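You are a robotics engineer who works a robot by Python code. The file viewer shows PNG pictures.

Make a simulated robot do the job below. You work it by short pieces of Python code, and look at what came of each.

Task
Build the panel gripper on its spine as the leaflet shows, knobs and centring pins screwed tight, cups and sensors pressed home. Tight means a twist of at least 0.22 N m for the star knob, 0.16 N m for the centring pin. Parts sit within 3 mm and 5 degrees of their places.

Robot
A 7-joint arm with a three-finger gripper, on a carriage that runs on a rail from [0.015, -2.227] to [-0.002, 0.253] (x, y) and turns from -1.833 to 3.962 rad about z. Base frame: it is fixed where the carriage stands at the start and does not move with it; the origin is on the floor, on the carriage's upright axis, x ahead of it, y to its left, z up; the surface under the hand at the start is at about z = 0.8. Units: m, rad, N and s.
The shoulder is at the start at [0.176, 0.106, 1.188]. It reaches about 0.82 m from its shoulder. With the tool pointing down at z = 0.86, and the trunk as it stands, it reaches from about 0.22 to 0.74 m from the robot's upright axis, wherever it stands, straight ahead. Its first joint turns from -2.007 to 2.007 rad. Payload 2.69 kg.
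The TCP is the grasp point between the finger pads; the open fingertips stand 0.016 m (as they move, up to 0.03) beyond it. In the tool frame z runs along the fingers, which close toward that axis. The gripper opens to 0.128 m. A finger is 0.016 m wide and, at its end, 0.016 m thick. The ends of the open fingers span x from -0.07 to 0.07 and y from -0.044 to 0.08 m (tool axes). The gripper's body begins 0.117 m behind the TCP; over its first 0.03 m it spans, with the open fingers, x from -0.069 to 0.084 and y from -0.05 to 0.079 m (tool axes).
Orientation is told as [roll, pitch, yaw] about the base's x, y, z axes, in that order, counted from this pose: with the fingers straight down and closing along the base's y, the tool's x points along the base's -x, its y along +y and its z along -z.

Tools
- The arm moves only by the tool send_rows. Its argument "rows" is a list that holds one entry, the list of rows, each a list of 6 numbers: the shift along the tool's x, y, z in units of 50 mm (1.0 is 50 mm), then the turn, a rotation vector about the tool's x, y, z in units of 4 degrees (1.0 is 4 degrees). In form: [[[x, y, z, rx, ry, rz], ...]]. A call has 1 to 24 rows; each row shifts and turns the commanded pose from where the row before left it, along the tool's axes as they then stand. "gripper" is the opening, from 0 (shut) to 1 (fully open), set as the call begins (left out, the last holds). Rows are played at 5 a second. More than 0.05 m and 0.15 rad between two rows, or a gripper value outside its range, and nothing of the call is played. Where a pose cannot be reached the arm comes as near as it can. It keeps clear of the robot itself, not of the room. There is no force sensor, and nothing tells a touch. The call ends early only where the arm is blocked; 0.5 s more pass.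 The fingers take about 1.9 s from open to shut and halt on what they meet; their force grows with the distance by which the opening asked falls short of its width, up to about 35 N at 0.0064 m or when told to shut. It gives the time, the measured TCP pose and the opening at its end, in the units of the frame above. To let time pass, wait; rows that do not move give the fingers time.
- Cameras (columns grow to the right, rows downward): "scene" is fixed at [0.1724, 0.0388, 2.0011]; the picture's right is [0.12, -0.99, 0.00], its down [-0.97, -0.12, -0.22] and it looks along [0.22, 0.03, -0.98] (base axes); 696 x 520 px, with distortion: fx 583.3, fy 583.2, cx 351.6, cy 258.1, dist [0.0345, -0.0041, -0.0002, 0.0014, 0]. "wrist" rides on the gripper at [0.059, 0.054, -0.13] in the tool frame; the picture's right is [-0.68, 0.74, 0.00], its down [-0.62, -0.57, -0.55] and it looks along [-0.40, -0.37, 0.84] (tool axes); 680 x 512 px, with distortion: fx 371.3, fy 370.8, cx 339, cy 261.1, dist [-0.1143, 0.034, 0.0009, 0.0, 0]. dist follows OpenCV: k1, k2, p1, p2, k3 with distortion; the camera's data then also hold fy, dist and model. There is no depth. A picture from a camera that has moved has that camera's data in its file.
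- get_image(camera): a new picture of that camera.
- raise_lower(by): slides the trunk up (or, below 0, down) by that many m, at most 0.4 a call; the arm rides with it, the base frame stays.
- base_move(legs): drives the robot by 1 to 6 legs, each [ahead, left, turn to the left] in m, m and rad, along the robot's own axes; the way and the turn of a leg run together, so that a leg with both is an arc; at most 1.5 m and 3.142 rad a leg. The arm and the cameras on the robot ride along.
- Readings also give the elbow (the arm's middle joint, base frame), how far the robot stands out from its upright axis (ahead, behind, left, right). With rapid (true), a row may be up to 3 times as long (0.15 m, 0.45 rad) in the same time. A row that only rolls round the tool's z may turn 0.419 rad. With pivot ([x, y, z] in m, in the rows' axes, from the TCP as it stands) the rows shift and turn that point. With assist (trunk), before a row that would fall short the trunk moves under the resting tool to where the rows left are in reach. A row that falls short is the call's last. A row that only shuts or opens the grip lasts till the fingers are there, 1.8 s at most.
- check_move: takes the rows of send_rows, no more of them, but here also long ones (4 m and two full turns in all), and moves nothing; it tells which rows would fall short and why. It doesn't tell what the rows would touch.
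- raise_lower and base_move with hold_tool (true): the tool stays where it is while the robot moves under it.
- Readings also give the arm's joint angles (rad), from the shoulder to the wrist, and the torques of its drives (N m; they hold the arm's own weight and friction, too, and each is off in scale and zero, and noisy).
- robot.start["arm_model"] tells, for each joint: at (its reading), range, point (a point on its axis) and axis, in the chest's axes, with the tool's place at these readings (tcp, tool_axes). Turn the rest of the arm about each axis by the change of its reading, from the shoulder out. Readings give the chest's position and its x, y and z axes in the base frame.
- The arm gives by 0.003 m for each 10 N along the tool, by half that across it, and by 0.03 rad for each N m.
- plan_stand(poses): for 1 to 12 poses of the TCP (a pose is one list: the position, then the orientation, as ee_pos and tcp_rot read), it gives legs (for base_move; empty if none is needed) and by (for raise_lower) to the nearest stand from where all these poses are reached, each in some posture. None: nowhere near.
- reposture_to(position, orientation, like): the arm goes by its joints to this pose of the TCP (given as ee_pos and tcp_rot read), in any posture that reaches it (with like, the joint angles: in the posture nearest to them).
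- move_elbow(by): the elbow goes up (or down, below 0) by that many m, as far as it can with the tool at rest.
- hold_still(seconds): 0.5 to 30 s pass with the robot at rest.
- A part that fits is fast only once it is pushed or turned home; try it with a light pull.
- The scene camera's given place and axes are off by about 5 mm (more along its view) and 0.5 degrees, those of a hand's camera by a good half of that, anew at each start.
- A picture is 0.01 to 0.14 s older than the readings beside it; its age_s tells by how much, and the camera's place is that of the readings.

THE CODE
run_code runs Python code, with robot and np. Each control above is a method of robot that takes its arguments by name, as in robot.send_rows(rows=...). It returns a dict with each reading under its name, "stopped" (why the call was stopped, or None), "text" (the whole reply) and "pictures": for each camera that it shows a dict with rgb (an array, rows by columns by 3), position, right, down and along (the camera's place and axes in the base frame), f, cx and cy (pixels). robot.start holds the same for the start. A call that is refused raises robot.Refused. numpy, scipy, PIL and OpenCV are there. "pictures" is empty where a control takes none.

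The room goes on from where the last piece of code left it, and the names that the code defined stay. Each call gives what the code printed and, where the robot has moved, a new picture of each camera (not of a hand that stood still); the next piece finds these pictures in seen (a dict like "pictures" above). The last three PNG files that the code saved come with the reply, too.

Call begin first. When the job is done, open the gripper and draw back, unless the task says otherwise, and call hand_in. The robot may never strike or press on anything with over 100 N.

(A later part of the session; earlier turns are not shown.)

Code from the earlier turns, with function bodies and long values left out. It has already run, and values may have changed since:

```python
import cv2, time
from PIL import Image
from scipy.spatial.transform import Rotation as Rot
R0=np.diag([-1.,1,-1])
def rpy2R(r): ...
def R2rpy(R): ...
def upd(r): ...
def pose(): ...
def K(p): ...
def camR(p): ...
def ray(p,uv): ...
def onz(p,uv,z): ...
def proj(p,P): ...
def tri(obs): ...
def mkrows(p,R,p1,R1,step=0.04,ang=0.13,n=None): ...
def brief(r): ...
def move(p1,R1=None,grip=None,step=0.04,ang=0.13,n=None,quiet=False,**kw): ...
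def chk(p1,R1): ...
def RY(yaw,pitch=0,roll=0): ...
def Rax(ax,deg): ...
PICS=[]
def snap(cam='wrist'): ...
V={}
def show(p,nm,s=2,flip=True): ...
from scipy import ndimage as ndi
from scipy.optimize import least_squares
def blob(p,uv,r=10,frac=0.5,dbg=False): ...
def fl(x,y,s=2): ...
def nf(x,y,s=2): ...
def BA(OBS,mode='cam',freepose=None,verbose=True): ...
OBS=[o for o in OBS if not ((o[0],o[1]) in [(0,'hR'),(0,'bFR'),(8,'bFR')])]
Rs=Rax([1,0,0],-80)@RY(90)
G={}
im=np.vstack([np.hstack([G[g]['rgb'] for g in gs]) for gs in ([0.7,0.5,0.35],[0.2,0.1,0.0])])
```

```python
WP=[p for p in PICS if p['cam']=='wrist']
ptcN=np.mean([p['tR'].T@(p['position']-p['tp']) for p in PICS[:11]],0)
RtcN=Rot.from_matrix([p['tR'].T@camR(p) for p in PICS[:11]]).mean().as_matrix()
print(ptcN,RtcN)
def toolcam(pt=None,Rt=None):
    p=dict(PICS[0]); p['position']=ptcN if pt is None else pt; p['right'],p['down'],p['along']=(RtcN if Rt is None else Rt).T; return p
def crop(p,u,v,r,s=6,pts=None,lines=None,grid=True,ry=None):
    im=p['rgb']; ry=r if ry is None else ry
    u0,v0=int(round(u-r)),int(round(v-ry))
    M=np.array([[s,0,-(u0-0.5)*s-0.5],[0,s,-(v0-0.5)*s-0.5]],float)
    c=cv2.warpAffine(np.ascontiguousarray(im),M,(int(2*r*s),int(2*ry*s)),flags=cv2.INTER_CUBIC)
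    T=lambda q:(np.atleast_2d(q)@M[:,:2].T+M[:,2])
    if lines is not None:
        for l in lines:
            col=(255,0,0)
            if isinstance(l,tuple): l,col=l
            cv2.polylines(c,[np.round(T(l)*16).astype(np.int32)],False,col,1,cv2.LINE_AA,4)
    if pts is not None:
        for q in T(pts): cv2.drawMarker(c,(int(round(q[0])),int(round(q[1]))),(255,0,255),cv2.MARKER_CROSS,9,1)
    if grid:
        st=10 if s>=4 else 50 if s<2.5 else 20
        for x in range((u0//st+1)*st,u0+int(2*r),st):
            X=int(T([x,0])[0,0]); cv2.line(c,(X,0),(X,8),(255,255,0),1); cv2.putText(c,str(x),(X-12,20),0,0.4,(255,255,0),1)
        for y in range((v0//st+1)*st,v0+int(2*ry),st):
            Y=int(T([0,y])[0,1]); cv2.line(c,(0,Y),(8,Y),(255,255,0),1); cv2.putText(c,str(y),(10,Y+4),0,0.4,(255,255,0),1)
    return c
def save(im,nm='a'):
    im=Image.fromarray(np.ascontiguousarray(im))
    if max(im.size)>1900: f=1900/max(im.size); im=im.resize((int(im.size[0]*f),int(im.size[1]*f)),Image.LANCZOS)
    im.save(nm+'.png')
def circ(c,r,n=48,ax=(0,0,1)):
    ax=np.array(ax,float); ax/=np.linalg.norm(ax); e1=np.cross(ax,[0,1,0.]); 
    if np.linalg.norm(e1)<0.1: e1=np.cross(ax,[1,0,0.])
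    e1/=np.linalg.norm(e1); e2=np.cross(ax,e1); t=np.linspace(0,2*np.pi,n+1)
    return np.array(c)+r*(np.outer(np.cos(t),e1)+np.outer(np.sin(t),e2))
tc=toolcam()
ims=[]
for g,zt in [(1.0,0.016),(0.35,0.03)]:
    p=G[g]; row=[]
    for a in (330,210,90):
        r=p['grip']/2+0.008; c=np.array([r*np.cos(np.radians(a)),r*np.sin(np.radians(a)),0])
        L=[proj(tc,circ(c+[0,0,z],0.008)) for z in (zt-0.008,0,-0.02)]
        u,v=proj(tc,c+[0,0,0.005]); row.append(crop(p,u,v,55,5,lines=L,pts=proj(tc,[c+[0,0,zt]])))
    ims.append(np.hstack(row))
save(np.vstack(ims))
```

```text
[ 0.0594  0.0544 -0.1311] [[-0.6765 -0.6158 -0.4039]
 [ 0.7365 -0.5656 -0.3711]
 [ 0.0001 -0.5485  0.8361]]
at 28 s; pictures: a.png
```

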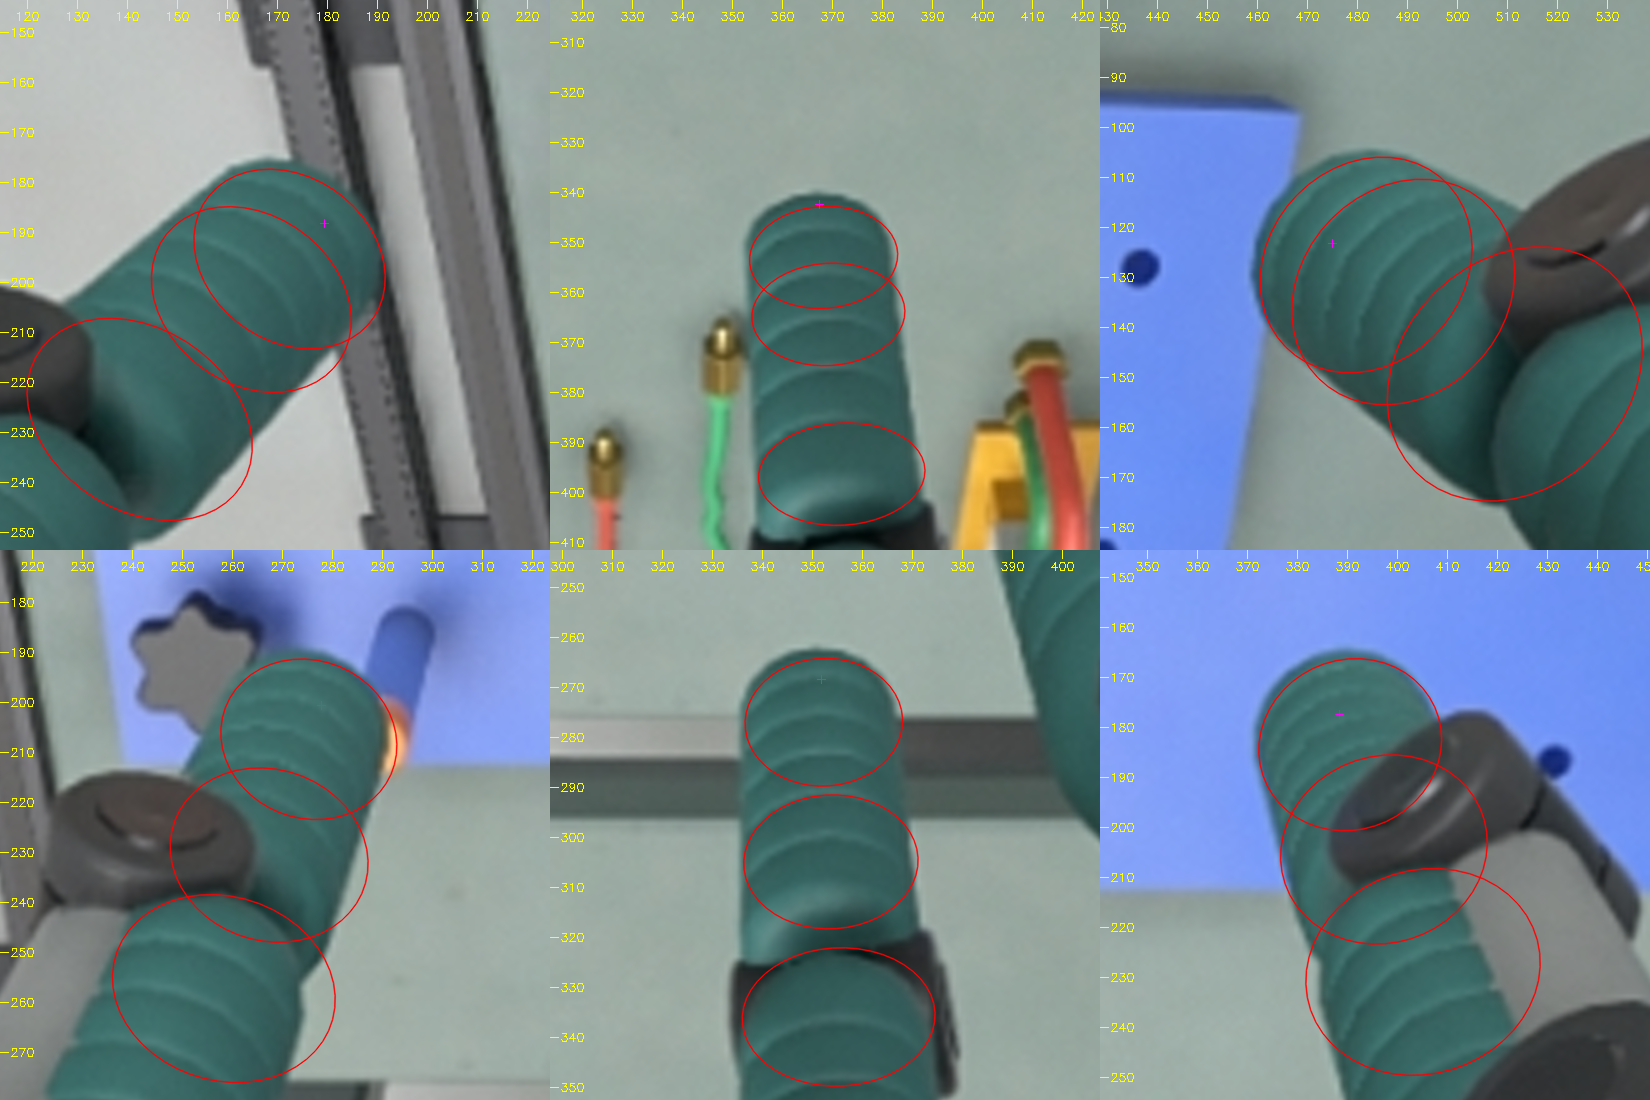

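```python
def sample(im,uv):
    uv=np.asarray(uv,np.float32); sh=uv.shape[:-1]
    return np.stack([ndi.map_coordinates(im[...,k].astype(np.float32),[uv[...,1].ravel(),uv[...,0].ravel()],order=1,mode='nearest') for k in range(3)],-1).reshape(*sh,3)
def sphsil(cam,c,r,angs,ref):
    o=cam['position']; d=c-o; L=np.linalg.norm(d); d=d/L
    e1=ref-d*(ref@d); e1/=np.linalg.norm(e1); e2=np.cross(d,e1)
    rr=r*np.sqrt(1-(r/L)**2); cc=c-d*r*r/L
    return cc+rr*(np.outer(np.cos(angs),e1)+np.outer(np.sin(angs),e2))
ZT0={1.0:0.016,0.7:0.026,0.5:0.029,0.35:0.03,0.2:0.03,0.1:0.029}
FE=[];vis=[]
for g,zt in ZT0.items():
    p=G[g]; row=[]
    for a in (330,210,90):
        if g<0.15 and a==210: row.append(np.zeros((300,300,3),np.uint8)); continue
        r=p['grip']/2+0.008; c=np.array([r*np.cos(np.radians(a)),r*np.sin(np.radians(a)),zt-0.008])
        angs=np.radians(np.linspace(-80,80,17) if not(a==90 and g<0.8) else np.linspace(-60,80,15))
        E=proj(tc,sphsil(tc,c,0.008,angs,np.array([0,0,1.]))); c2=proj(tc,c); got=[]
        for e in E:
            n=(e-c2)/np.linalg.norm(e-c2); t=np.arange(-6,6.01,0.1); col=sample(p['rgb'],e+np.outer(t,n)); lum=col.sum(1)
            gr=np.gradient(ndi.gaussian_filter1d(lum,5)); k=np.argmax(gr)
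            if 10<k<len(t)-10 and gr[k]>4: got.append(e+t[k]*n); FE.append((g,a,e+t[k]*n))
        row.append(crop(p,*c2,30,5,pts=np.array(got) if got else None,grid=False))
    vis.append(np.vstack(row))
save(np.hstack(vis))
def avgpose(p):
    Rc=camR(p)@RtcN.T; pc=p['position']-Rc@ptcN
    return (pc+p['tp'])/2, Rot.from_matrix([Rc,p['tR']]).mean().as_matrix()
def joint(OBS,useF=True):
    names=sorted({o[1] for o in OBS}); names=[n for n in names if sum(o[1]==n for o in OBS)>1]
    O=[o for o in OBS if o[1] in names]; ids=sorted({o[0] for o in O})
    X0=np.array([tri([(PICS[i],uv) for i,f,uv in O if f==n])[0] for n in names]); AP={i:avgpose(PICS[i]) for i in ids}
    gs=list(ZT0); nX=3*len(names); b=6+nX+6*len(ids)
    byid={i:([names.index(f) for j,f,uv in O if j==i],np.array([uv for j,f,uv in O if j==i])) for i in ids}
    FU=np.array([f[2] for f in FE]); Fg=np.array([gs.index(f[0]) for f in FE]); Fa=np.radians([f[1] for f in FE]); Fw=np.array([G[f[0]]['grip'] for f in FE])
    def res(x):
        pt=ptcN+x[3:6]; Rt=Rot.from_rotvec(x[:3]).as_matrix()@RtcN; X=x[6:6+nX].reshape(-1,3); out=[]
        for k,i in enumerate(ids):
            e=x[6+nX+6*k:][:6]; tp,tR=AP[i]; tR=Rot.from_rotvec(e[:3]).as_matrix()@tR
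            c=toolcam(tp+e[3:]+tR@pt,tR@Rt); out.append(((proj(c,X[byid[i][0]])-byid[i][1])/0.12).ravel())
        out.append((x[6+nX:b].reshape(-1,6)/np.array([0.001]*3+[0.0005]*3)).ravel())
        out+= [x[:3]/0.005,x[3:6]/0.003]
        c=toolcam(pt,Rt); d=ray(c,FU); zt=np.array(list(ZT0.values()))+x[b:b+6]; r=Fw/2+0.008+x[b+6]
        C=np.c_[r*np.cos(Fa),r*np.sin(Fa),zt[Fg]-0.008]-pt
        dist=np.linalg.norm(np.cross(C,d),axis=1)
        out.append((dist-0.008-x[b+7])/0.0004*(1 if useF else 1e-3))
        out.append(np.r_[x[b]/0.0005,x[b+1:b+6]/0.005,x[b+6]/0.0005,x[b+7]/0.0005])
        return np.concatenate(out)
    x0=np.r_[np.zeros(6),X0.ravel(),np.zeros(6*len(ids)+8)]
    s=least_squares(res,x0,loss='soft_l1',f_scale=2,x_scale=0.001); x=s.x
    print('corr',x[:6],'sd',np.sqrt(np.diag(np.linalg.inv(s.jac.T@s.jac)))[:6]); print('zt',np.array(list(ZT0.values()))+x[b:b+6],x[b+6:],'finger rms mm',s.fun[-8-len(FE):-8].std()*0.4)
    print('pose dev',x[6+nX:b].reshape(-1,6).std(0))
    return ptcN+x[3:6],Rot.from_rotvec(x[:3]).as_matrix()@RtcN,dict(zip(names,x[6:6+nX].reshape(-1,3)))
joint(OBS,False)
ptc,Rtc,LM=joint(OBS,True)
for k,v in LM.items(): print(k,v)
```

```text
corr [-0.0002 -0.0003 -0.0016 -0.0005  0.0002  0.0025] sd [0.0007 0.0008 0.001  0.0003 0.0003 0.0021]
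zt [0.016 0.026 0.029 0.03  0.03  0.029] [-0.  0.] finger rms mm 0.0005199108219468114
pose dev [0.0006 0.0005 0.0005 0.0005 0.0002 0.0003]
corr [-0.0008  0.0006 -0.002  -0.0007 -0.0002  0.0011] sd [0.0006 0.0007 0.0007 0.0002 0.0002 0.0005]
zt [0.0161 0.0263 0.0307 0.03   0.0297 0.0285] [-0.0001  0.0001] finger rms mm 0.34826400861380885
pose dev [0.0008 0.0004 0.0005 0.0005 0.0002 0.0003]
Lm [0.6125 0.2214 0.8305]
bFR [ 0.5798 -0.0391  0.8144]
bNL [0.4576 0.33   0.8143]
bNR [ 0.4605 -0.0398  0.8146]
h1 [0.5186 0.1856 0.9022]
h2 [0.5191 0.1056 0.9024]
hL [0.5172 0.3607 0.9021]
hR [ 0.5204 -0.0692  0.9026]
r11 [ 0.4919 -0.2495  0.8313]
r12 [ 0.4926 -0.3395  0.8313]
r21 [ 0.5668 -0.2491  0.8312]
r22 [ 0.5675 -0.339   0.8312]
r31 [ 0.6468 -0.2485  0.8311]
r32 [ 0.6475 -0.3385  0.8312]
at 28 s; pictures: a.png
```

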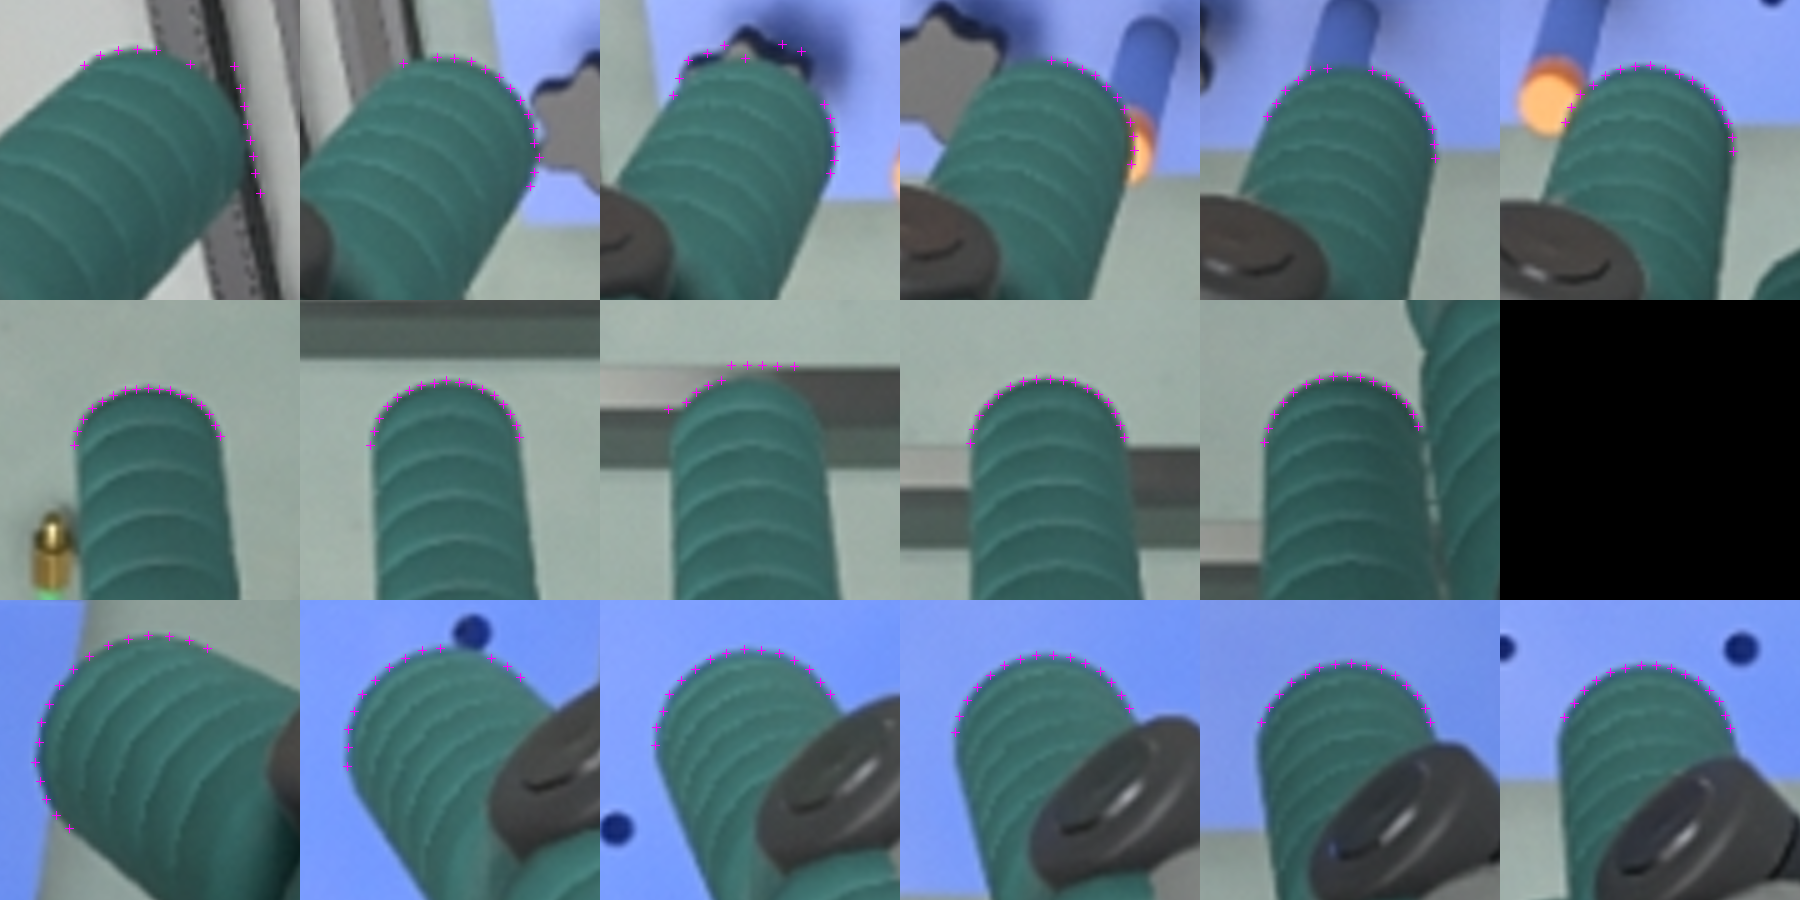

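```python
def setcam(p,tp,tR):
    p['TP'],p['TR']=tp,tR
    c=toolcam(tp+tR@ptc,tR@Rtc); c['rgb']=p['rgb']; c['TP'],c['TR'],c['id'],c['grip']=tp,tR,p['id'],p.get('grip'); return c
def refine(p,obs,sp=0.0006,sr=0.001):
    tp,tR=avgpose(p)
    if not obs: return setcam(p,tp,tR)
    X=np.array([LM[f] for f,uv in obs]); U=np.array([uv for f,uv in obs])
    def mk(e): return setcam(p,tp+e[3:],Rot.from_rotvec(e[:3]).as_matrix()@tR)
    s=least_squares(lambda e:np.r_[((proj(mk(e),X)-U)/0.2).ravel(),e[:3]/sr,e[3:]/sp],np.zeros(6),loss='soft_l1',f_scale=1.5,x_scale=0.001)
    c=mk(s.x); c['res']={f:np.round(e,2) for (f,uv),e in zip(obs,proj(c,X)-U)}; c['dev']=s.x; return c
C={v:refine(V[v],[(f,uv) for i,f,uv in OBS if i==V[v]['id']]) for v in V}
def T(name,**kw):
    X,r=tri([(C[k.lstrip('_')],np.array(uv)) for k,uv in kw.items()]); print(name,X,r); return X
T('pin1 tip',D=nf(851,409),E=nf(645,491),H=nf(607,486),F=nf(624,813))
T('pin2 tip',D=nf(868,512),E=nf(762,462),H=nf(569,384),C=fl(1012,508))
T('sens1',D=nf(650,311),E=nf(582,609),H=nf(771,531),C=fl(1251,696))
T('sens2',D=nf(431,313),E=nf(594,726),H=nf(942,532))
T('knob1',D=nf(651,137),E=nf(489,552),H=nf(755,567),C=fl(1229,865))
T('knob2',D=nf(442,142),E=nf(509,664),H=nf(900,567))
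T('gN',D=nf(1151,98),E=nf(364,197),H=nf(428,614),C=fl(802,932),G=nf(924,614))
T('gF',D=nf(847,589),E=nf(917,402),H=nf(549,176),C=fl(933,431),G=nf(1224,189))
T('bN',E=nf(630,41),C=fl(662,651),F=nf(611,556),B=fl(1199,656))
T('bF',D=nf(943,677),C=fl(800,342),F=nf(951,658))
T('studR',C=fl(618,497),F=nf(721,579),H=nf(168,389))
T('studL',B=fl(648,508),A=fl(1091,424))
T('L_R',B=fl(936,411),C=fl(561,405),F=nf(969,388),G=nf(730,11),H=nf(97,32),D=nf(1135,609))
T('L_L',G=nf(178,237),_0=(402,122))
T('S_F',A=fl(544,383),B=fl(173,427),_0=(595,41))
```

```text
Traceback (most recent call last):
  File "code15", line 12, in <module>
    C={v:refine(V[v],[(f,uv) for i,f,uv in OBS if i==V[v]['id']]) for v in V}
         ~~~~~~^^^^^^^^^^^^^^^^^^^^^^^^^^^^^^^^^^^^^^^^^^^^^^^^^^
  File "code15", line 8, in refine
    X=np.array([LM[f] for f,uv in obs]); U=np.array([uv for f,uv in obs])
                ~~^^^
KeyError: 'Sm'
at 28 s; pictures: none, as the robot has not moved
```

```python
C={v:refine(V[v],[(f,uv) for i,f,uv in OBS if i==V[v]['id'] and f in LM]) for v in V}
def T(name,**kw):
    X,r=tri([(C[k.lstrip('_')],np.array(uv)) for k,uv in kw.items()]); print(name,X,r); P_[name]=X; return X
P_={}
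T('pin1',D=nf(851,409),E=nf(645,491),H=nf(607,486),F=nf(624,813))
T('pin2',D=nf(868,512),E=nf(762,462),H=nf(569,384),C=fl(1012,508))
T('sens1',D=nf(650,311),E=nf(582,609),H=nf(771,531),C=fl(1251,696))
T('sens2',D=nf(431,313),E=nf(594,726),H=nf(942,532))
T('knob1',D=nf(651,137),E=nf(489,552),H=nf(755,567),C=fl(1229,865))
T('knob2',D=nf(442,142),E=nf(509,664),H=nf(900,567))
T('gN',D=nf(1151,98),E=nf(364,197),H=nf(428,614),C=fl(802,932),G=nf(924,614))
T('gF',D=nf(847,589),E=nf(917,402),H=nf(549,176),C=fl(933,431),G=nf(1224,189))
T('bN',E=nf(630,41),C=fl(662,651),F=nf(611,556),B=fl(1199,656))
T('bF',D=nf(943,677),C=fl(800,342),F=nf(951,658))
T('studR',C=fl(618,497),F=nf(721,579),H=nf(168,389))
T('studL',B=fl(648,508),A=fl(1091,424))
T('L_R',B=fl(936,411),C=fl(561,405),F=nf(969,388),G=nf(730,11),H=nf(97,32),D=nf(1135,609))
T('L_L',G=nf(178,237),_0=(402,122))
T('S_F',A=fl(544,383),B=fl(173,427),_0=(595,41))
T('leafBR',B=fl(1008,381),C=fl(667,375),F=nf(1010,479),E=nf(1147,56))
T('leafBL',B=fl(437,392),A=fl(778,356))
T('leafTR',L=fl(1409,315,2.5),_0=(352,490))
```

```text
pin1 [ 0.4674 -0.1678  0.9296] [array([-0.3, -0. ]), array([ 0.2, -0.2]), array([-0.2, -0.1]), array([-0.2,  0.1])]
pin2 [ 0.518  -0.1534  0.9292] [array([-0.2,  0.2]), array([-0. , -0.2]), array([0. , 0.2]), array([ 0.1, -0.1])]
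sens1 [ 0.4321 -0.2495  0.9127] [array([ 0.5, -0.5]), array([0.1, 0.1]), array([-0.1, -0.4]), array([-0.7,  0. ])]
sens2 [ 0.4325 -0.3393  0.9129] [array([-0. , -0.1]), array([-0.1,  0.3]), array([-0.2, -0.3])]
knob1 [ 0.3711 -0.2501  0.8608] [array([ 0.3, -1. ]), array([-0.8,  0.4]), array([ 0. , -0.7]), array([0.2, 1.3])]
knob2 [ 0.3722 -0.3403  0.861 ] [array([ 0.1, -0.6]), array([-0.2,  0.9]), array([-0.6, -0.8])]
gN [ 0.3491 -0.0497  0.8841] [array([0.3, 0.3]), array([-0.1, -0. ]), array([ 0.3, -0.2]), array([ 0. , -0.1]), array([-0. ,  0.1])]
gF [ 0.5975 -0.1439  0.8849] [array([-0.1,  0.4]), array([ 0.4, -0.3]), array([0.3, 0.2]), array([-0.2, -0.2]), array([-0.6,  0.4])]
bN [0.4633 0.0061 0.8927] [array([-0.5, -0.2]), array([-0.7, -0.6]), array([-0.5,  0.3]), array([1.2, 1.3])]
bF [ 0.6673 -0.0741  0.8842] [array([-0.1,  0.1]), array([0.1, 0. ]), array([-0.1, -0.1])]
studR [0.5195 0.026  0.9358] [array([-0.3,  0.5]), array([-0.2, -0.4]), array([0.1, 0.2])]
studL [0.5518 0.2696 0.895 ] [array([1.4, 6.9]), array([-1.3, -6.3])]
L_R [0.6609 0.0793 0.8302] [array([-0.3, -1.2]), array([ 0.2, -0.5]), array([-0. ,  0.6]), array([-0.3, -1. ]), array([ 0.1, -0.2]), array([0.5, 1.1])]
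L_L [0.5648 0.3637 0.8449] [array([-0.5, -0.4]), array([-0.4, -0.1])]
S_F [0.6417 0.5944 0.8395] [array([-0.1,  0.1]), array([ 0.1, -0.2]), array([0.1, 0.2])]
leafBR [0.7109 0.0089 0.808 ] [array([ 0.4, -0.5]), array([-0.2,  0.7]), array([-0.2,  0.1]), array([-0.3, -0. ])]
leafBL [0.6974 0.4288 0.8085] [array([-0. , -0.3]), array([0. , 0.3])]
leafTR [0.8565 0.0167 1.0695] [array([ 1.4, -1. ]), array([-0.5,  1. ])]
at 28 s; pictures: none, as the robot has not moved
```

```python
CMD=[np.array([0.4986,-0.2006,1.2491]),None]
CMD[0],CMD[1]=avgpose(G[0.0])
LOG=[]
def err(r=None):
    p,R=pose(); return (p-CMD[0])*1000, Rot.from_matrix(R@CMD[1].T).as_rotvec()*1000
def play(rows,grip=None,quiet=False,**kw):
    r=None
    for i in range(0,len(rows),24):
        a=dict(rows=[rows[i:i+24]],**kw)
        if grip is not None: a['gripper']=float(np.clip(grip,0,1))
        r=upd(robot.send_rows(**a))
        for w in rows[i:i+24]:
            CMD[0]=CMD[0]+CMD[1]@np.array(w[:3])*0.05; CMD[1]=CMD[1]@Rot.from_rotvec(np.array(w[3:])*np.radians(4)).as_matrix()
        LOG.append((CMD[0].copy(),CMD[1].copy(),r))
        first=r['text'].split('\n')[0]
        if r['stopped'] or not first.startswith('t:'): 
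            print('!!',r['text']); 
            if r['stopped']: raise RuntimeError('stopped')
    if not quiet:
        e=err(); print('t',r['t'],'pos',np.array(r['ee_pos']),'rpy',np.degrees(r['tcp_rot']).round(1),'grip',r['grip_width'],'err mm',e[0].round(1),'mrad',e[1].round(0),'q',r['joint angles'])
    return r
def go(p1=None,R1=None,grip=None,step=0.04,ang=0.13,n=None,settle=1,quiet=False,d=None,**kw):
    p1=CMD[0]+(0 if d is None else np.array(d,float)) if p1 is None else np.array(p1,float)
    if R1 is None: R1=CMD[1]
    return play(mkrows(CMD[0],CMD[1],p1,R1,step,ang,n)+[[0.]*6]*settle,grip,quiet,**kw)
def chk(p1,R1):
    rows=mkrows(CMD[0],CMD[1],np.array(p1,float),R1)
    if len(rows)>24: rows=mkrows(CMD[0],CMD[1],np.array(p1,float),R1,n=24)
    r=robot.check_move(rows=[rows]); print(r['text']); return r
def gw(w): return w/0.128
LR={'h1':0.006,'h2':0.006,'hL':0.0045,'hR':0.0045,'r11':.0035,'r12':.0035,'r21':.0045,'r22':.0045,'r31':.0045,'r32':.0045,'bFR':.0055,'bNL':.0055,'bNR':.0055}
def loc(p,use=None,verbose=True,tol=3.0):
    c=refine(p,[]); obs=[]
    for f in (use or LR):
        D=(LM[f]-c['position'])@c['along']
        if D<0.03: continue
        n=((LM[f]-c['position'])@camR(c))[:2]/D
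        if np.abs(n).max()>1.1: continue
        uv=proj(c,LM[f]); rp=LR[f]*371/D
        b=blob(p,uv,r=int(rp*1.7+3))
        if b is None: continue
        E=proj(c,circ(LM[f],LR[f])); ra=np.sqrt(cv2.contourArea(E.astype(np.float32))/np.pi)
        if np.linalg.norm(b[0]-uv)<tol*max(1,0.3/D) and 0.75<b[1]/ra<1.2:
            obs.append((f,b[0]-(E[:-1].mean(0)-uv)))
    c=refine(p,obs); c['obs']=obs
    if verbose and obs: print('loc',p['id'],{k:v.tolist() for k,v in c['res'].items()},'dev',(c['dev']*1000).round(1))
    return c
def look(**kw): return loc(snap(),**kw)
go([0.45,0.1,1.15],RY(-20),grip=1)
go([0.52,0.30,1.02],RY(-47)); C['I']=look(); show(C['I'],'a',flip=False)
go([0.50,0.25,1.02],RY(42.6)); C['J']=look(); show(C['J'],'b',flip=False)
go([0.56,0.20,1.02],RY(132)); C['K']=look(); show(C['K'],'c',flip=False)
```

```text
t 30.9 pos [0.45   0.0992 1.1484] rpy [ -0.1   0.1 -20.2] grip 0.1281 err mm [-0.  -0.8 -1.6] mrad [-0.  2. -3.] q [-0.353, 0.162, -0.047, 2.058, -0.379, 1.335, 0.169]
t 32.9 pos [0.5186 0.2984 1.0169] rpy [ -0.3  -0.1 -47. ] grip 0.1281 err mm [-1.4 -1.6 -3.1] mrad [-6.  3. -1.] q [-0.7, 0.169, 0.616, 1.667, -0.276, 1.011, 1.084]
loc 17 {'h1': [0.14, -0.08], 'h2': [0.03, -0.12], 'hL': [-0.08, 0.17], 'hR': [0.15, -0.03], 'r11': [0.04, 0.02], 'r31': [-0.07, 0.02], 'r32': [-0.06, 0.11], 'bNL': [-0.17, -0.06]} dev [-0.4  0.5  1.3 -0.6 -0.8 -0.6]
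t 35.9 pos [0.5003 0.2489 1.0192] rpy [-0.1 -0.2 42.9] grip 0.1281 err mm [ 0.3 -1.1 -0.8] mrad [ 2. -4.  4.] q [-0.44, -0.112, 0.482, 1.915, -0.229, 0.864, -0.424]
loc 18 {'h1': [0.01, 0.04], 'hL': [-0.0, -0.21], 'bNL': [-0.0, 0.08]} dev [-0.3  0.1  0.5 -1.1  0.  -0.7]
t 38.9 pos [0.5608 0.2002 1.0183] rpy [  0.3   0.2 132.3] grip 0.1281 err mm [ 0.8  0.2 -1.7] mrad [-6.  1.  5.] q [-0.145, -0.332, 0.595, 1.698, -0.271, 0.995, -2.093]
loc 19 {'h1': [0.01, -0.06], 'hL': [0.07, -0.24], 'bNL': [-0.04, 0.31]} dev [-0.   0.2 -0.  -0.7 -0.7 -0.6]
at 39 s; pictures: scene, wrist, a.png, b.png, c.png
```

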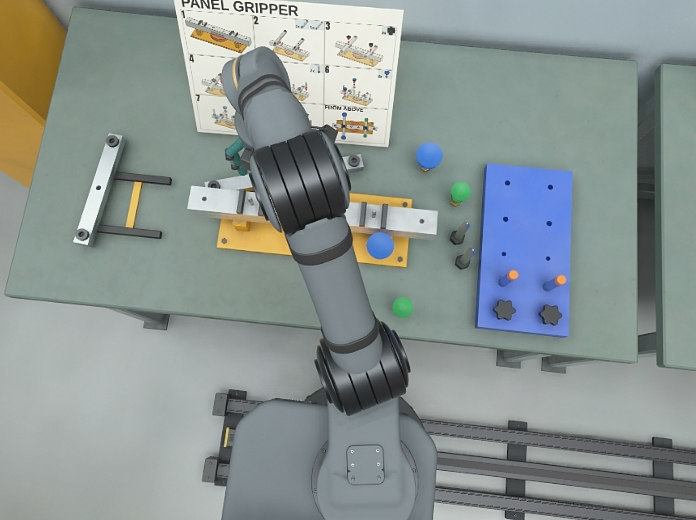

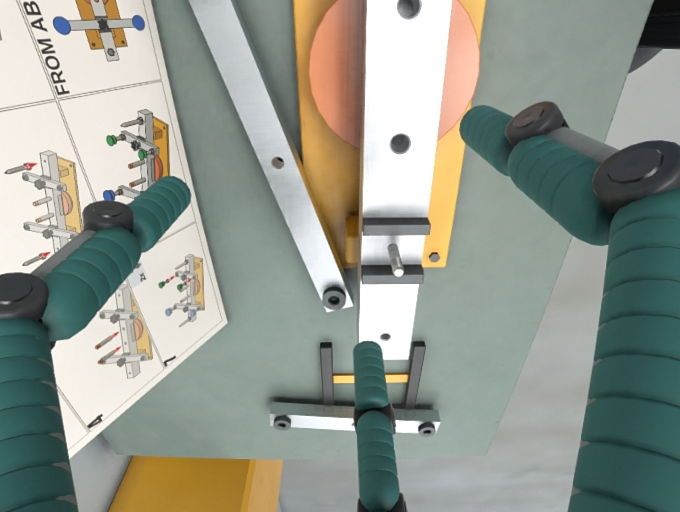

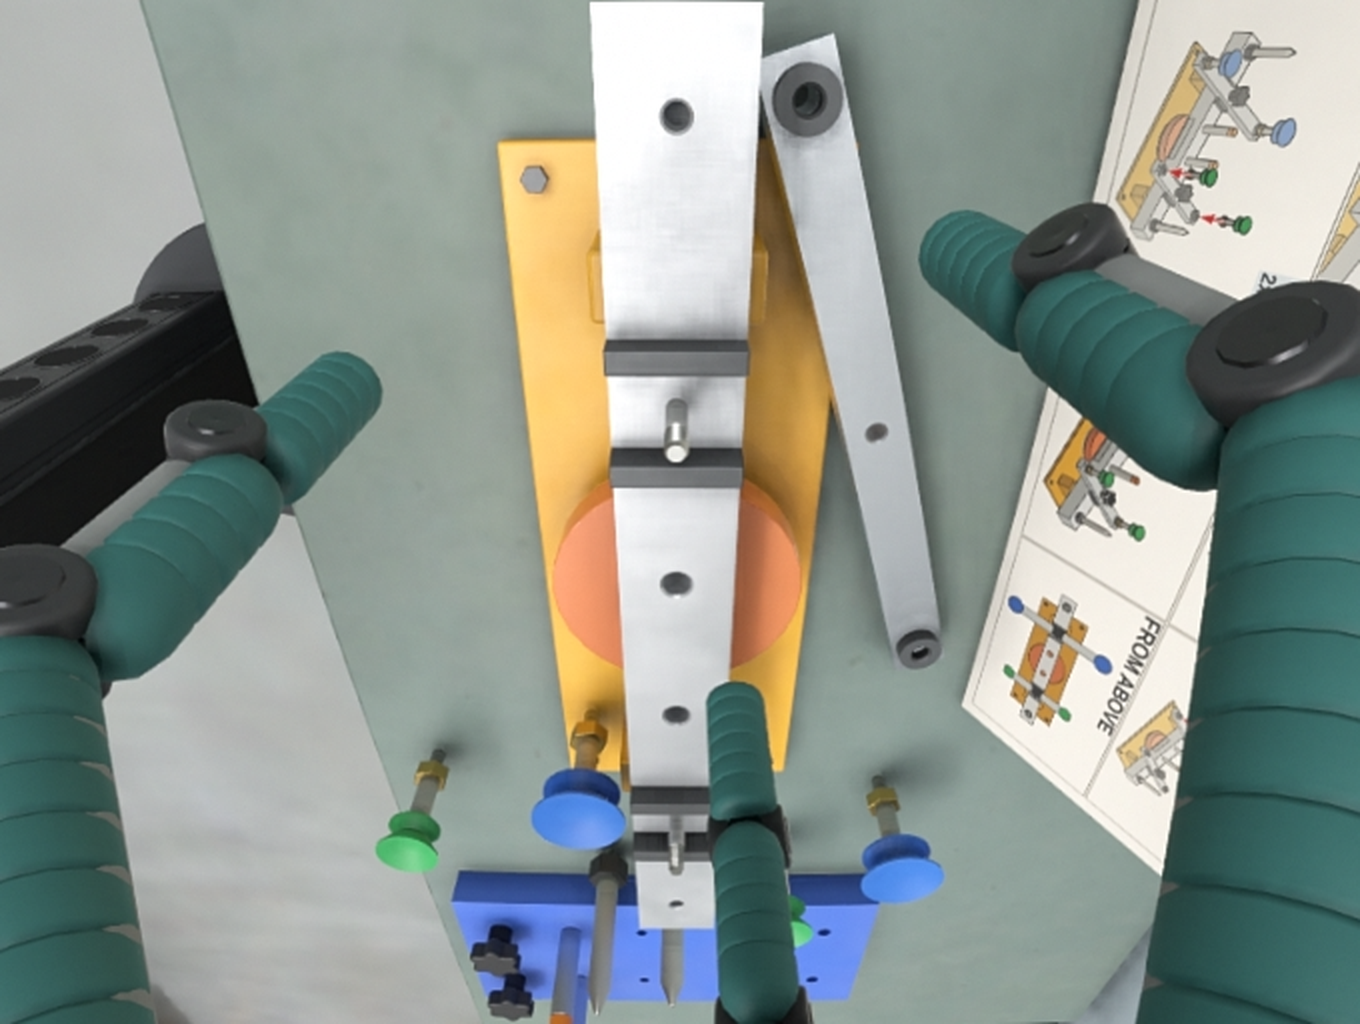

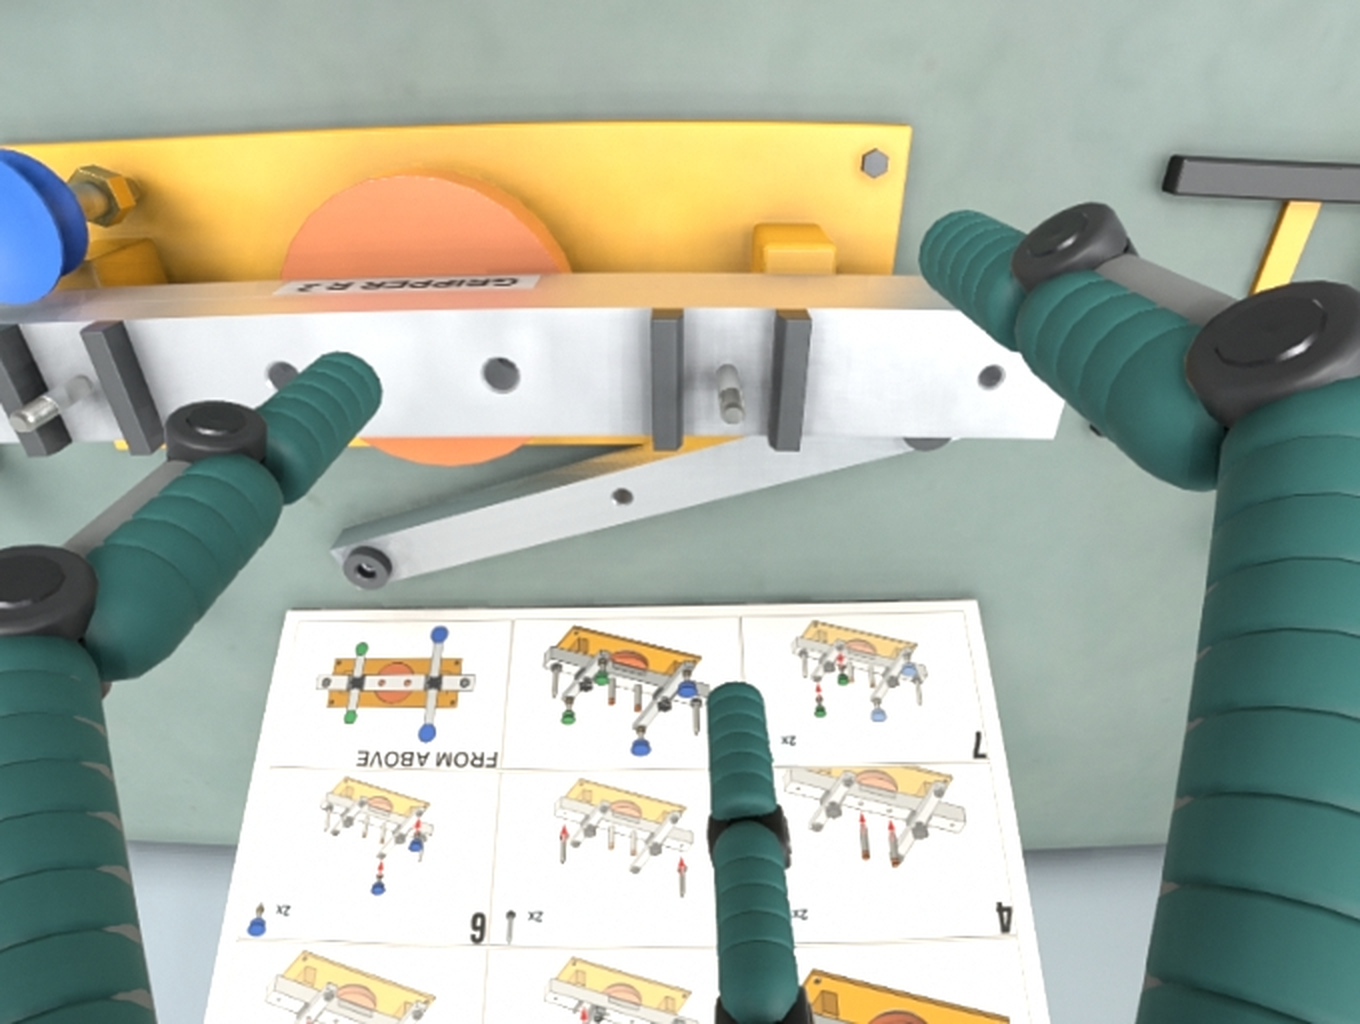

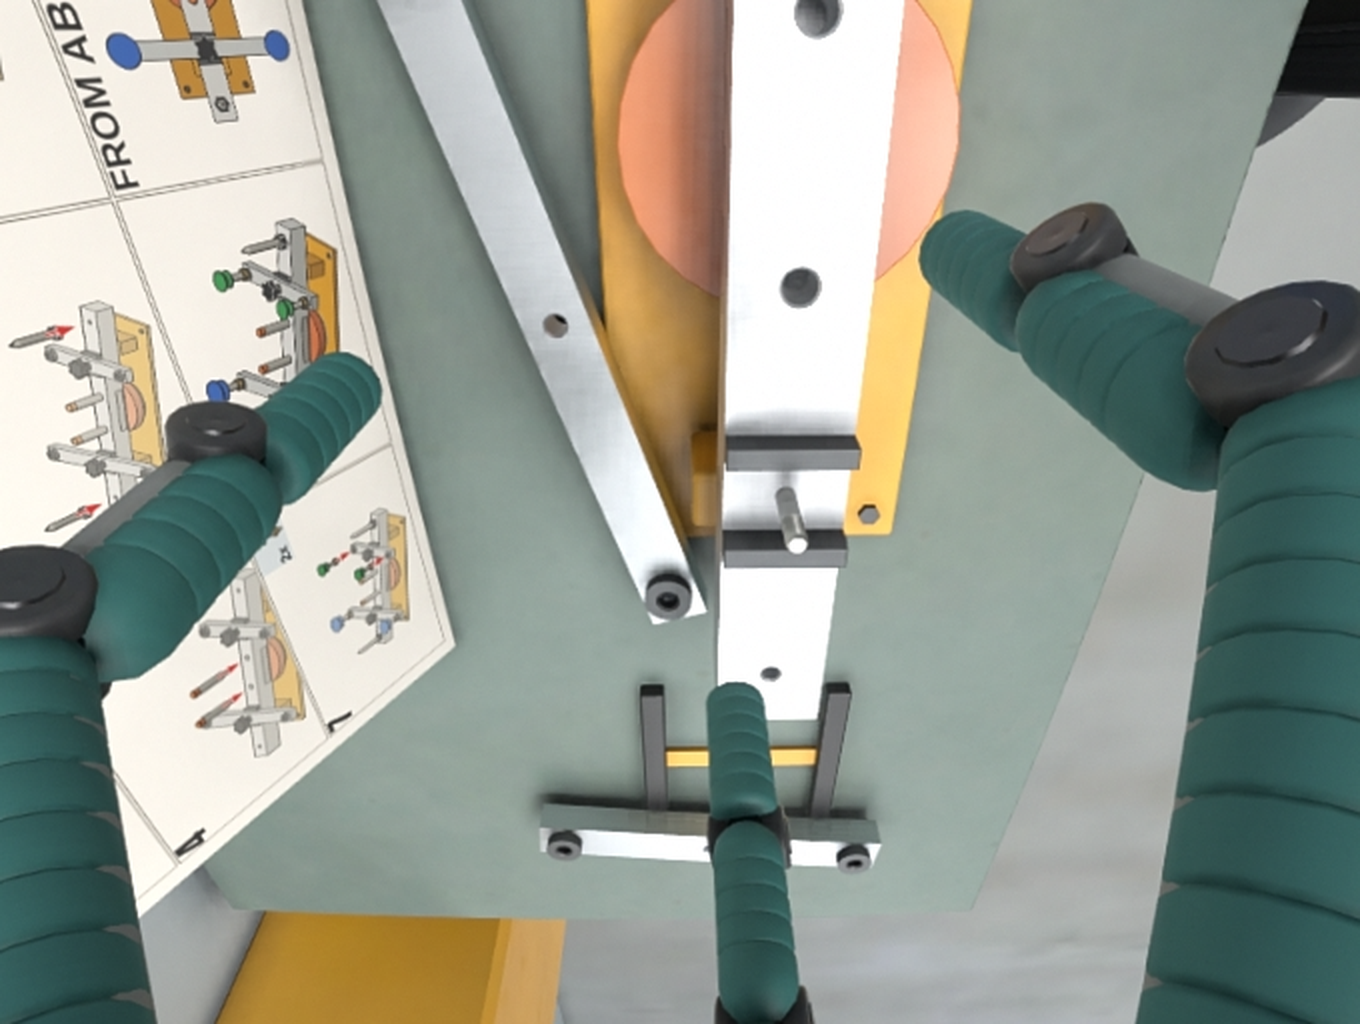

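```python
T('studL',I=nf(677,451),J=nf(733,412),K=nf(797,544),B=fl(648,508))
T('g1a',I=nf(604,351),J=nf(782,317),K=nf(846,567))
T('g1b',I=nf(749,351),J=nf(777,450),K=nf(724,566))
T('g1c',I=nf(604,375),J=nf(811,317),K=nf(847,550))
T('g2a',I=nf(611,468),J=nf(682,316),K=nf(860,469))
T('g2b',I=nf(611,487),J=nf(652,316),K=nf(861,451))
T('Lm',I=nf(876,432),J=nf(622,496),K=nf(556,325),G=nf(436,123),F=nf(928,105))
T('L_L',I=nf(809,99),K=nf(668,600),G=nf(178,237))
T('L_R',I=nf(919,652),J=nf(366,571),F=nf(969,388),G=nf(730,11),H=nf(97,32))
T('cLfar',I=nf(835,33),K=nf(653,624),G=nf(142,219))
T('cLnear',K=nf(706,612),G=nf(174,275))
T('cRnear',F=nf(946,419),G=nf(774,31),J=nf(331,549),C=fl(594,424))
T('cRfar',F=nf(994,404),B=fl(944,399),C=fl(584,393))
T('S_F',A=fl(544,383),B=fl(173,427),_0=(595,41),K=nf(563,848))
T('S_N',A=fl(466,681),K=nf(854,860))
```

```text
studL [0.5179 0.2658 0.9354] [array([-0.8, -0.3]), array([0.1, 0.5]), array([-0.1, -0.3]), array([-0.1,  0.2])]
g1a [0.4939 0.2876 0.9141] [array([-0.2,  4.9]), array([8.9, 0.8]), array([-0.1, -4.3])]
g1b [0.5419 0.2884 0.9138] [array([0.1, 4.3]), array([ 6.3, -0.4]), array([-0.6, -3. ])]
g1c [0.4936 0.2861 0.9154] [array([-0.9, -4.2]), array([-7.6,  0.8]), array([0.4, 3.5])]
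g2a [0.494  0.2482 0.9147] [array([-1.3, -1.2]), array([-2. ,  0.9]), array([-0.6,  0.7])]
g2b [0.4941 0.2399 0.9149] [array([-0.7, -0.4]), array([0. , 1.1]), array([ 0.3, -0.4])]
Lm [0.6126 0.2213 0.8306] [array([-0.1, -0. ]), array([ 0.2, -0.1]), array([-0.1,  0. ]), array([0.1, 0.2]), array([0.2, 0.2])]
L_L [0.5647 0.3633 0.8453] [array([-0.3,  0.2]), array([-0. , -0.1]), array([-0.2, -0.2])]
L_R [0.6606 0.0794 0.8308] [array([-0.2,  0. ]), array([ 0.3, -0.5]), array([-0. ,  0.7]), array([-0.3, -0.7]), array([-0.3,  0. ])]
cLfar [0.5732 0.3852 0.8387] [array([-0.2,  0.1]), array([-0. , -0.2]), array([-0.3, -0.1])]
cLnear [0.5446 0.3728 0.8441] [array([0.1, 0.1]), array([ 0.1, -0.1])]
cRnear [0.6532 0.0572 0.8219] [array([-1.2, -0.5]), array([ 0.3, -0.9]), array([-0.2,  0.1]), array([0.1, 0.6])]
cRfar [0.6824 0.0663 0.8197] [array([ 0.1, -0.3]), array([-0.2, -0.3]), array([0. , 0.4])]
S_F [0.6417 0.5943 0.8398] [array([-0. ,  0.2]), array([ 0.2, -0.1]), array([0.2, 0.2]), array([ 0.2, -0.3])]
S_N [0.4317 0.6145 0.8391] [array([-0.2, -0.4]), array([-0.3,  0.2])]
at 39 s; pictures: none, as the robot has not moved
```

```python
def fingermask(p):
    hsv=cv2.cvtColor(np.ascontiguousarray(p['rgb']),cv2.COLOR_RGB2HSV)
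    m=(hsv[...,0]>80)&(hsv[...,0]<97)&(hsv[...,1]>85)
    m=ndi.binary_opening(m,iterations=2)
    return ndi.binary_dilation(m,iterations=4)
def edgefit(model,x0,cams,prior,iters=((5,1.0),(3,0.7),(2,0.5),(1.5,0.5)),mingrad=4,verbose=True,masks=None):
    # model(x,cam)-> list of polylines (Nx3), sampled points
    x=np.array(x0,float); x0=x.copy(); prior=np.array(prior,float)
    ms=[fingermask(c) for c in cams] if masks is None else masks
    for w,sg in iters:
        data=[]
        for c,m in zip(cams,ms):
            L=model(x,c); UV=[];N=[]
            for l in L:
                uv=proj(c,l); t=np.gradient(uv,axis=0); t/=np.linalg.norm(t,axis=1)[:,None]+1e-9
                UV.append(uv);N.append(np.c_[-t[:,1],t[:,0]])
            UV=np.vstack(UV);N=np.vstack(N); ts=np.arange(-w-1,w+1.01,0.2)
            col=sample(c['rgb'],UV[:,None,:]+ts[None,:,None]*N[:,None,:])
            g=np.linalg.norm(ndi.gaussian_filter1d(col,sg/0.2,axis=1,order=1,mode='nearest'),axis=2)/0.2
            gw_=g*np.exp(-0.5*(ts/w/1.2)**2); k=np.argmax(gw_,1); ar=np.arange(len(k))
            for _ in range(4):
                kk=np.clip(k,1,len(ts)-2); k=np.clip(kk+(g[ar,kk+1]>g[ar,kk]).astype(int)-(g[ar,kk-1]>g[ar,kk]).astype(int),0,len(ts)-1)
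            H,W=m.shape
            ok=(g[ar,k]>mingrad)&(np.abs(ts[k])<=w)&(UV[:,0]>3)&(UV[:,0]<W-4)&(UV[:,1]>3)&(UV[:,1]<H-4)
            ok&=~m[np.clip(UV[:,1],0,H-1).astype(int),np.clip(UV[:,0],0,W-1).astype(int)]
            data.append((ok,UV+ts[k][:,None]*N,N))
        def res(xx):
            out=[]
            for c,(ok,E,N) in zip(cams,data):
                uv=proj(c,np.vstack(model(xx,c))); out.append((((uv-E)*N).sum(1))[ok]/0.5)
            return np.concatenate(out+[(xx-x0)/prior])
        s=least_squares(res,x,loss='cauchy',f_scale=1.0,x_scale=np.minimum(prior,0.01)); x=s.x
    if verbose: print('fit',x,'sd',np.sqrt(np.diag(np.linalg.inv(s.jac.T@s.jac))),'n',len(s.fun)-len(x),'med px',np.median(np.abs(s.fun[:-len(x)]))*0.5)
    return x
def seg(a,b,n=20): return np.linspace(a,b,n)
def barR(x): return Rot.from_euler('ZYX',[x[3],x[4],x[5]]).as_matrix()
def barmodel(x,c=None):
    R=barR(x); o=x[:3]; Lh,W,hs,rs,Ls,rh=x[6:12]
    L=[seg([-Lh,s*W/2,0],[Lh,s*W/2,0],50) for s in(-1,1)]+[seg([s*Lh,-W/2.2,0],[s*Lh,W/2.2,0],8) for s in(-1,1)]
    L+=[circ([0,0,0],rh,20)]+[circ([s*Ls,0,hs],rs,30) for s in(-1,1)]
    return [l@R.T+o for l in L]
def overlay(c,L,s=2,box=None,pts=None,pad=25):
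    U=[proj(c,l) for l in L]
    A=np.vstack(U); A=np.clip(A,0,[680,512]); lo=A.min(0)-pad;hi=A.max(0)+pad
    if box is not None: lo,hi=np.array(box[:2]),np.array(box[2:])
    m=(lo+hi)/2; return crop(c,m[0],m[1],(hi-lo)[0]/2,s,lines=U,ry=(hi-lo)[1]/2,pts=pts)
def mont(ims,W=1900):
    rows=[[]];w=0
    for i in ims:
        if w+i.shape[1]>W and rows[-1]: rows.append([]);w=0
        rows[-1].append(i);w+=i.shape[1]
    out=[]
    for r in rows:
        h=max(i.shape[0] for i in r); out.append(np.hstack([np.pad(i,((0,h-i.shape[0]),(0,2),(0,0))) for i in r]))
    w=max(o.shape[1] for o in out); return np.vstack([np.pad(o,((0,2),(0,w-o.shape[1]),(0,0))) for o in out])
d=P_['L_L']-P_['L_R']
x0=np.r_[P_['Lm'],np.arctan2(d[1],d[0]),-np.arcsin(d[2]/np.linalg.norm(d)),0.08,0.168,0.03,0.007,0.013,0.15,0.005]
xL=edgefit(barmodel,x0,[C[k] for k in 'IKGFJ'],[.002]*3+[.02,.02,.1]+[.003]*6)
save(mont([overlay(C[k],barmodel(xL),3) for k in 'IKG']))
```

```text
fit [ 0.6125  0.2213  0.8316  1.8979 -0.047   0.0369  0.1682  0.0303  0.0076  0.0125  0.15    0.0052] sd [0.     0.0001 0.0001 0.0003 0.0008 0.0073 0.0001 0.0001 0.0002 0.0001 0.0001 0.0001] n 758 med px 0.12020052347919002
at 39 s; pictures: a.png
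```

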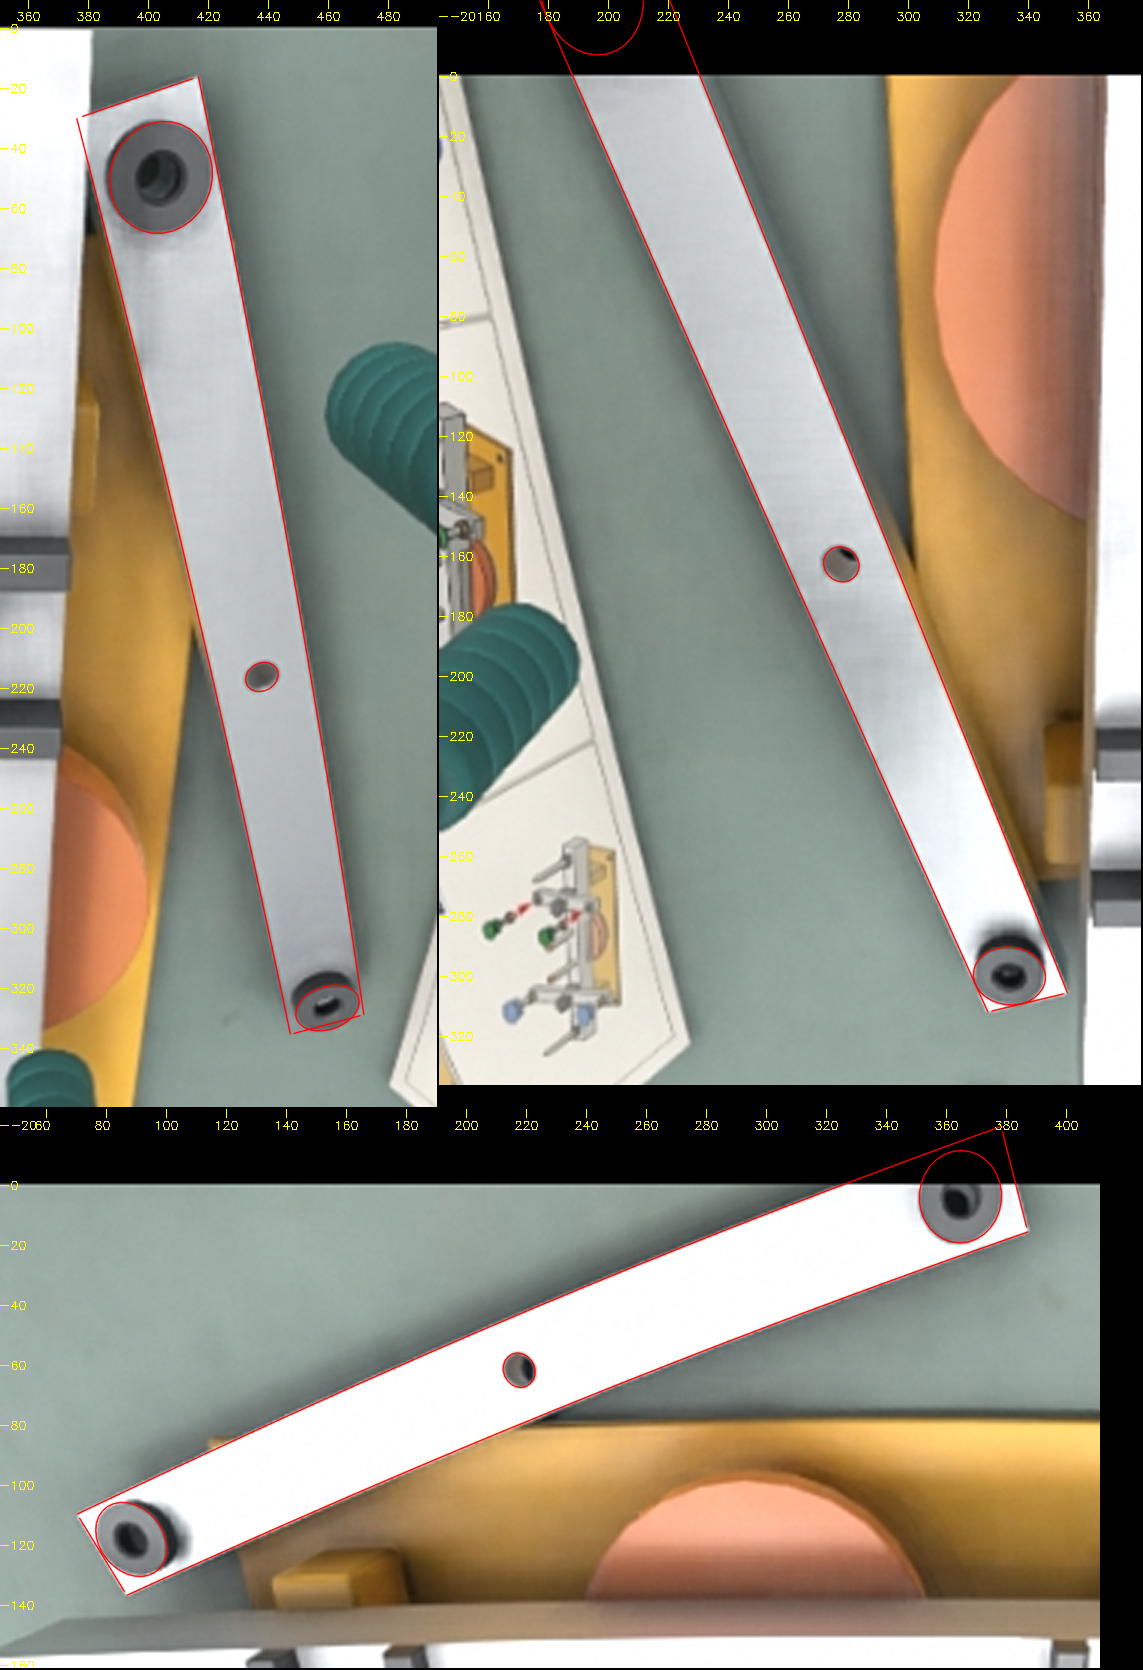

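```python
RB=barR(xL); RgL=RB@R0
def barTCP(x,depth=0.0145,along=0.0): return x[:3]+barR(x)@np.array([along,-0.0077,0.030-depth])
pg=barTCP(xL); print(pg,np.degrees(R2rpy(RgL)))
chk(pg,RgL)
go(pg+RB@[0,0,0.10],RgL,grip=gw(0.066))
def tips(c,w=None):
    w=c['grip'] if w is None else w; zt=np.interp(w,[0,0.013,0.026,0.045,0.064,0.09,0.128],[0.0275,0.0285,0.0297,0.030,0.0295,0.0263,0.016])
    return np.array([c['TP']+c['TR']@[(w/2+0.008)*np.cos(a),(w/2+0.008)*np.sin(a),zt] for a in np.radians([90,210,330])])
c=look(); print(c['TP'],c['TP']-CMD[0])
go(pg+RB@[0,0,0.035]); c=look(); print(c['TP'],c['TP']-CMD[0])
print((tips(c)-xL[:3])@RB)
save(overlay(c,barmodel(xL),2,box=[0,0,680,512]))
```

```text
[0.6206 0.2233 0.8468] [  2.117   -2.6905 108.7428]
every row is in reach
t 40.3 pos [0.6277 0.2197 0.9462] rpy [  2.6  -2.6 108.9] grip 0.0659 err mm [ 2.1 -0.4 -0.4] mrad [-4.  7.  3.] q [-0.209, -0.187, 0.988, 1.234, -0.248, 1.127, -1.848]
loc 20 {'h1': [-0.02, -0.02]} dev [-0.  -0.1  0.1  0.2 -0.5 -0.2]
[0.6279 0.2187 0.9446] [ 0.0023 -0.0014 -0.002 ]
t 41.4 pos [0.6227 0.223  0.8815] rpy [  2.3  -2.6 109. ] grip 0.0659 err mm [ 0.4  0.8 -0.2] mrad [-2.  4.  5.] q [-0.209, -0.197, 1.114, 1.253, -0.187, 0.951, -1.796]
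loc 21 {'h1': [0.05, -0.01], 'hL': [-0.11, -0.04]} dev [-0.8 -0.2 -0.6 -0.3 -0.8 -0.6]
[0.6223 0.2218 0.8811] [-0.0001 -0.0004 -0.0006]
[[-0.0006  0.0336  0.0208]
 [ 0.0351 -0.0277  0.0204]
 [-0.0358 -0.028   0.0206]]
at 41 s; pictures: scene, wrist, a.png
```

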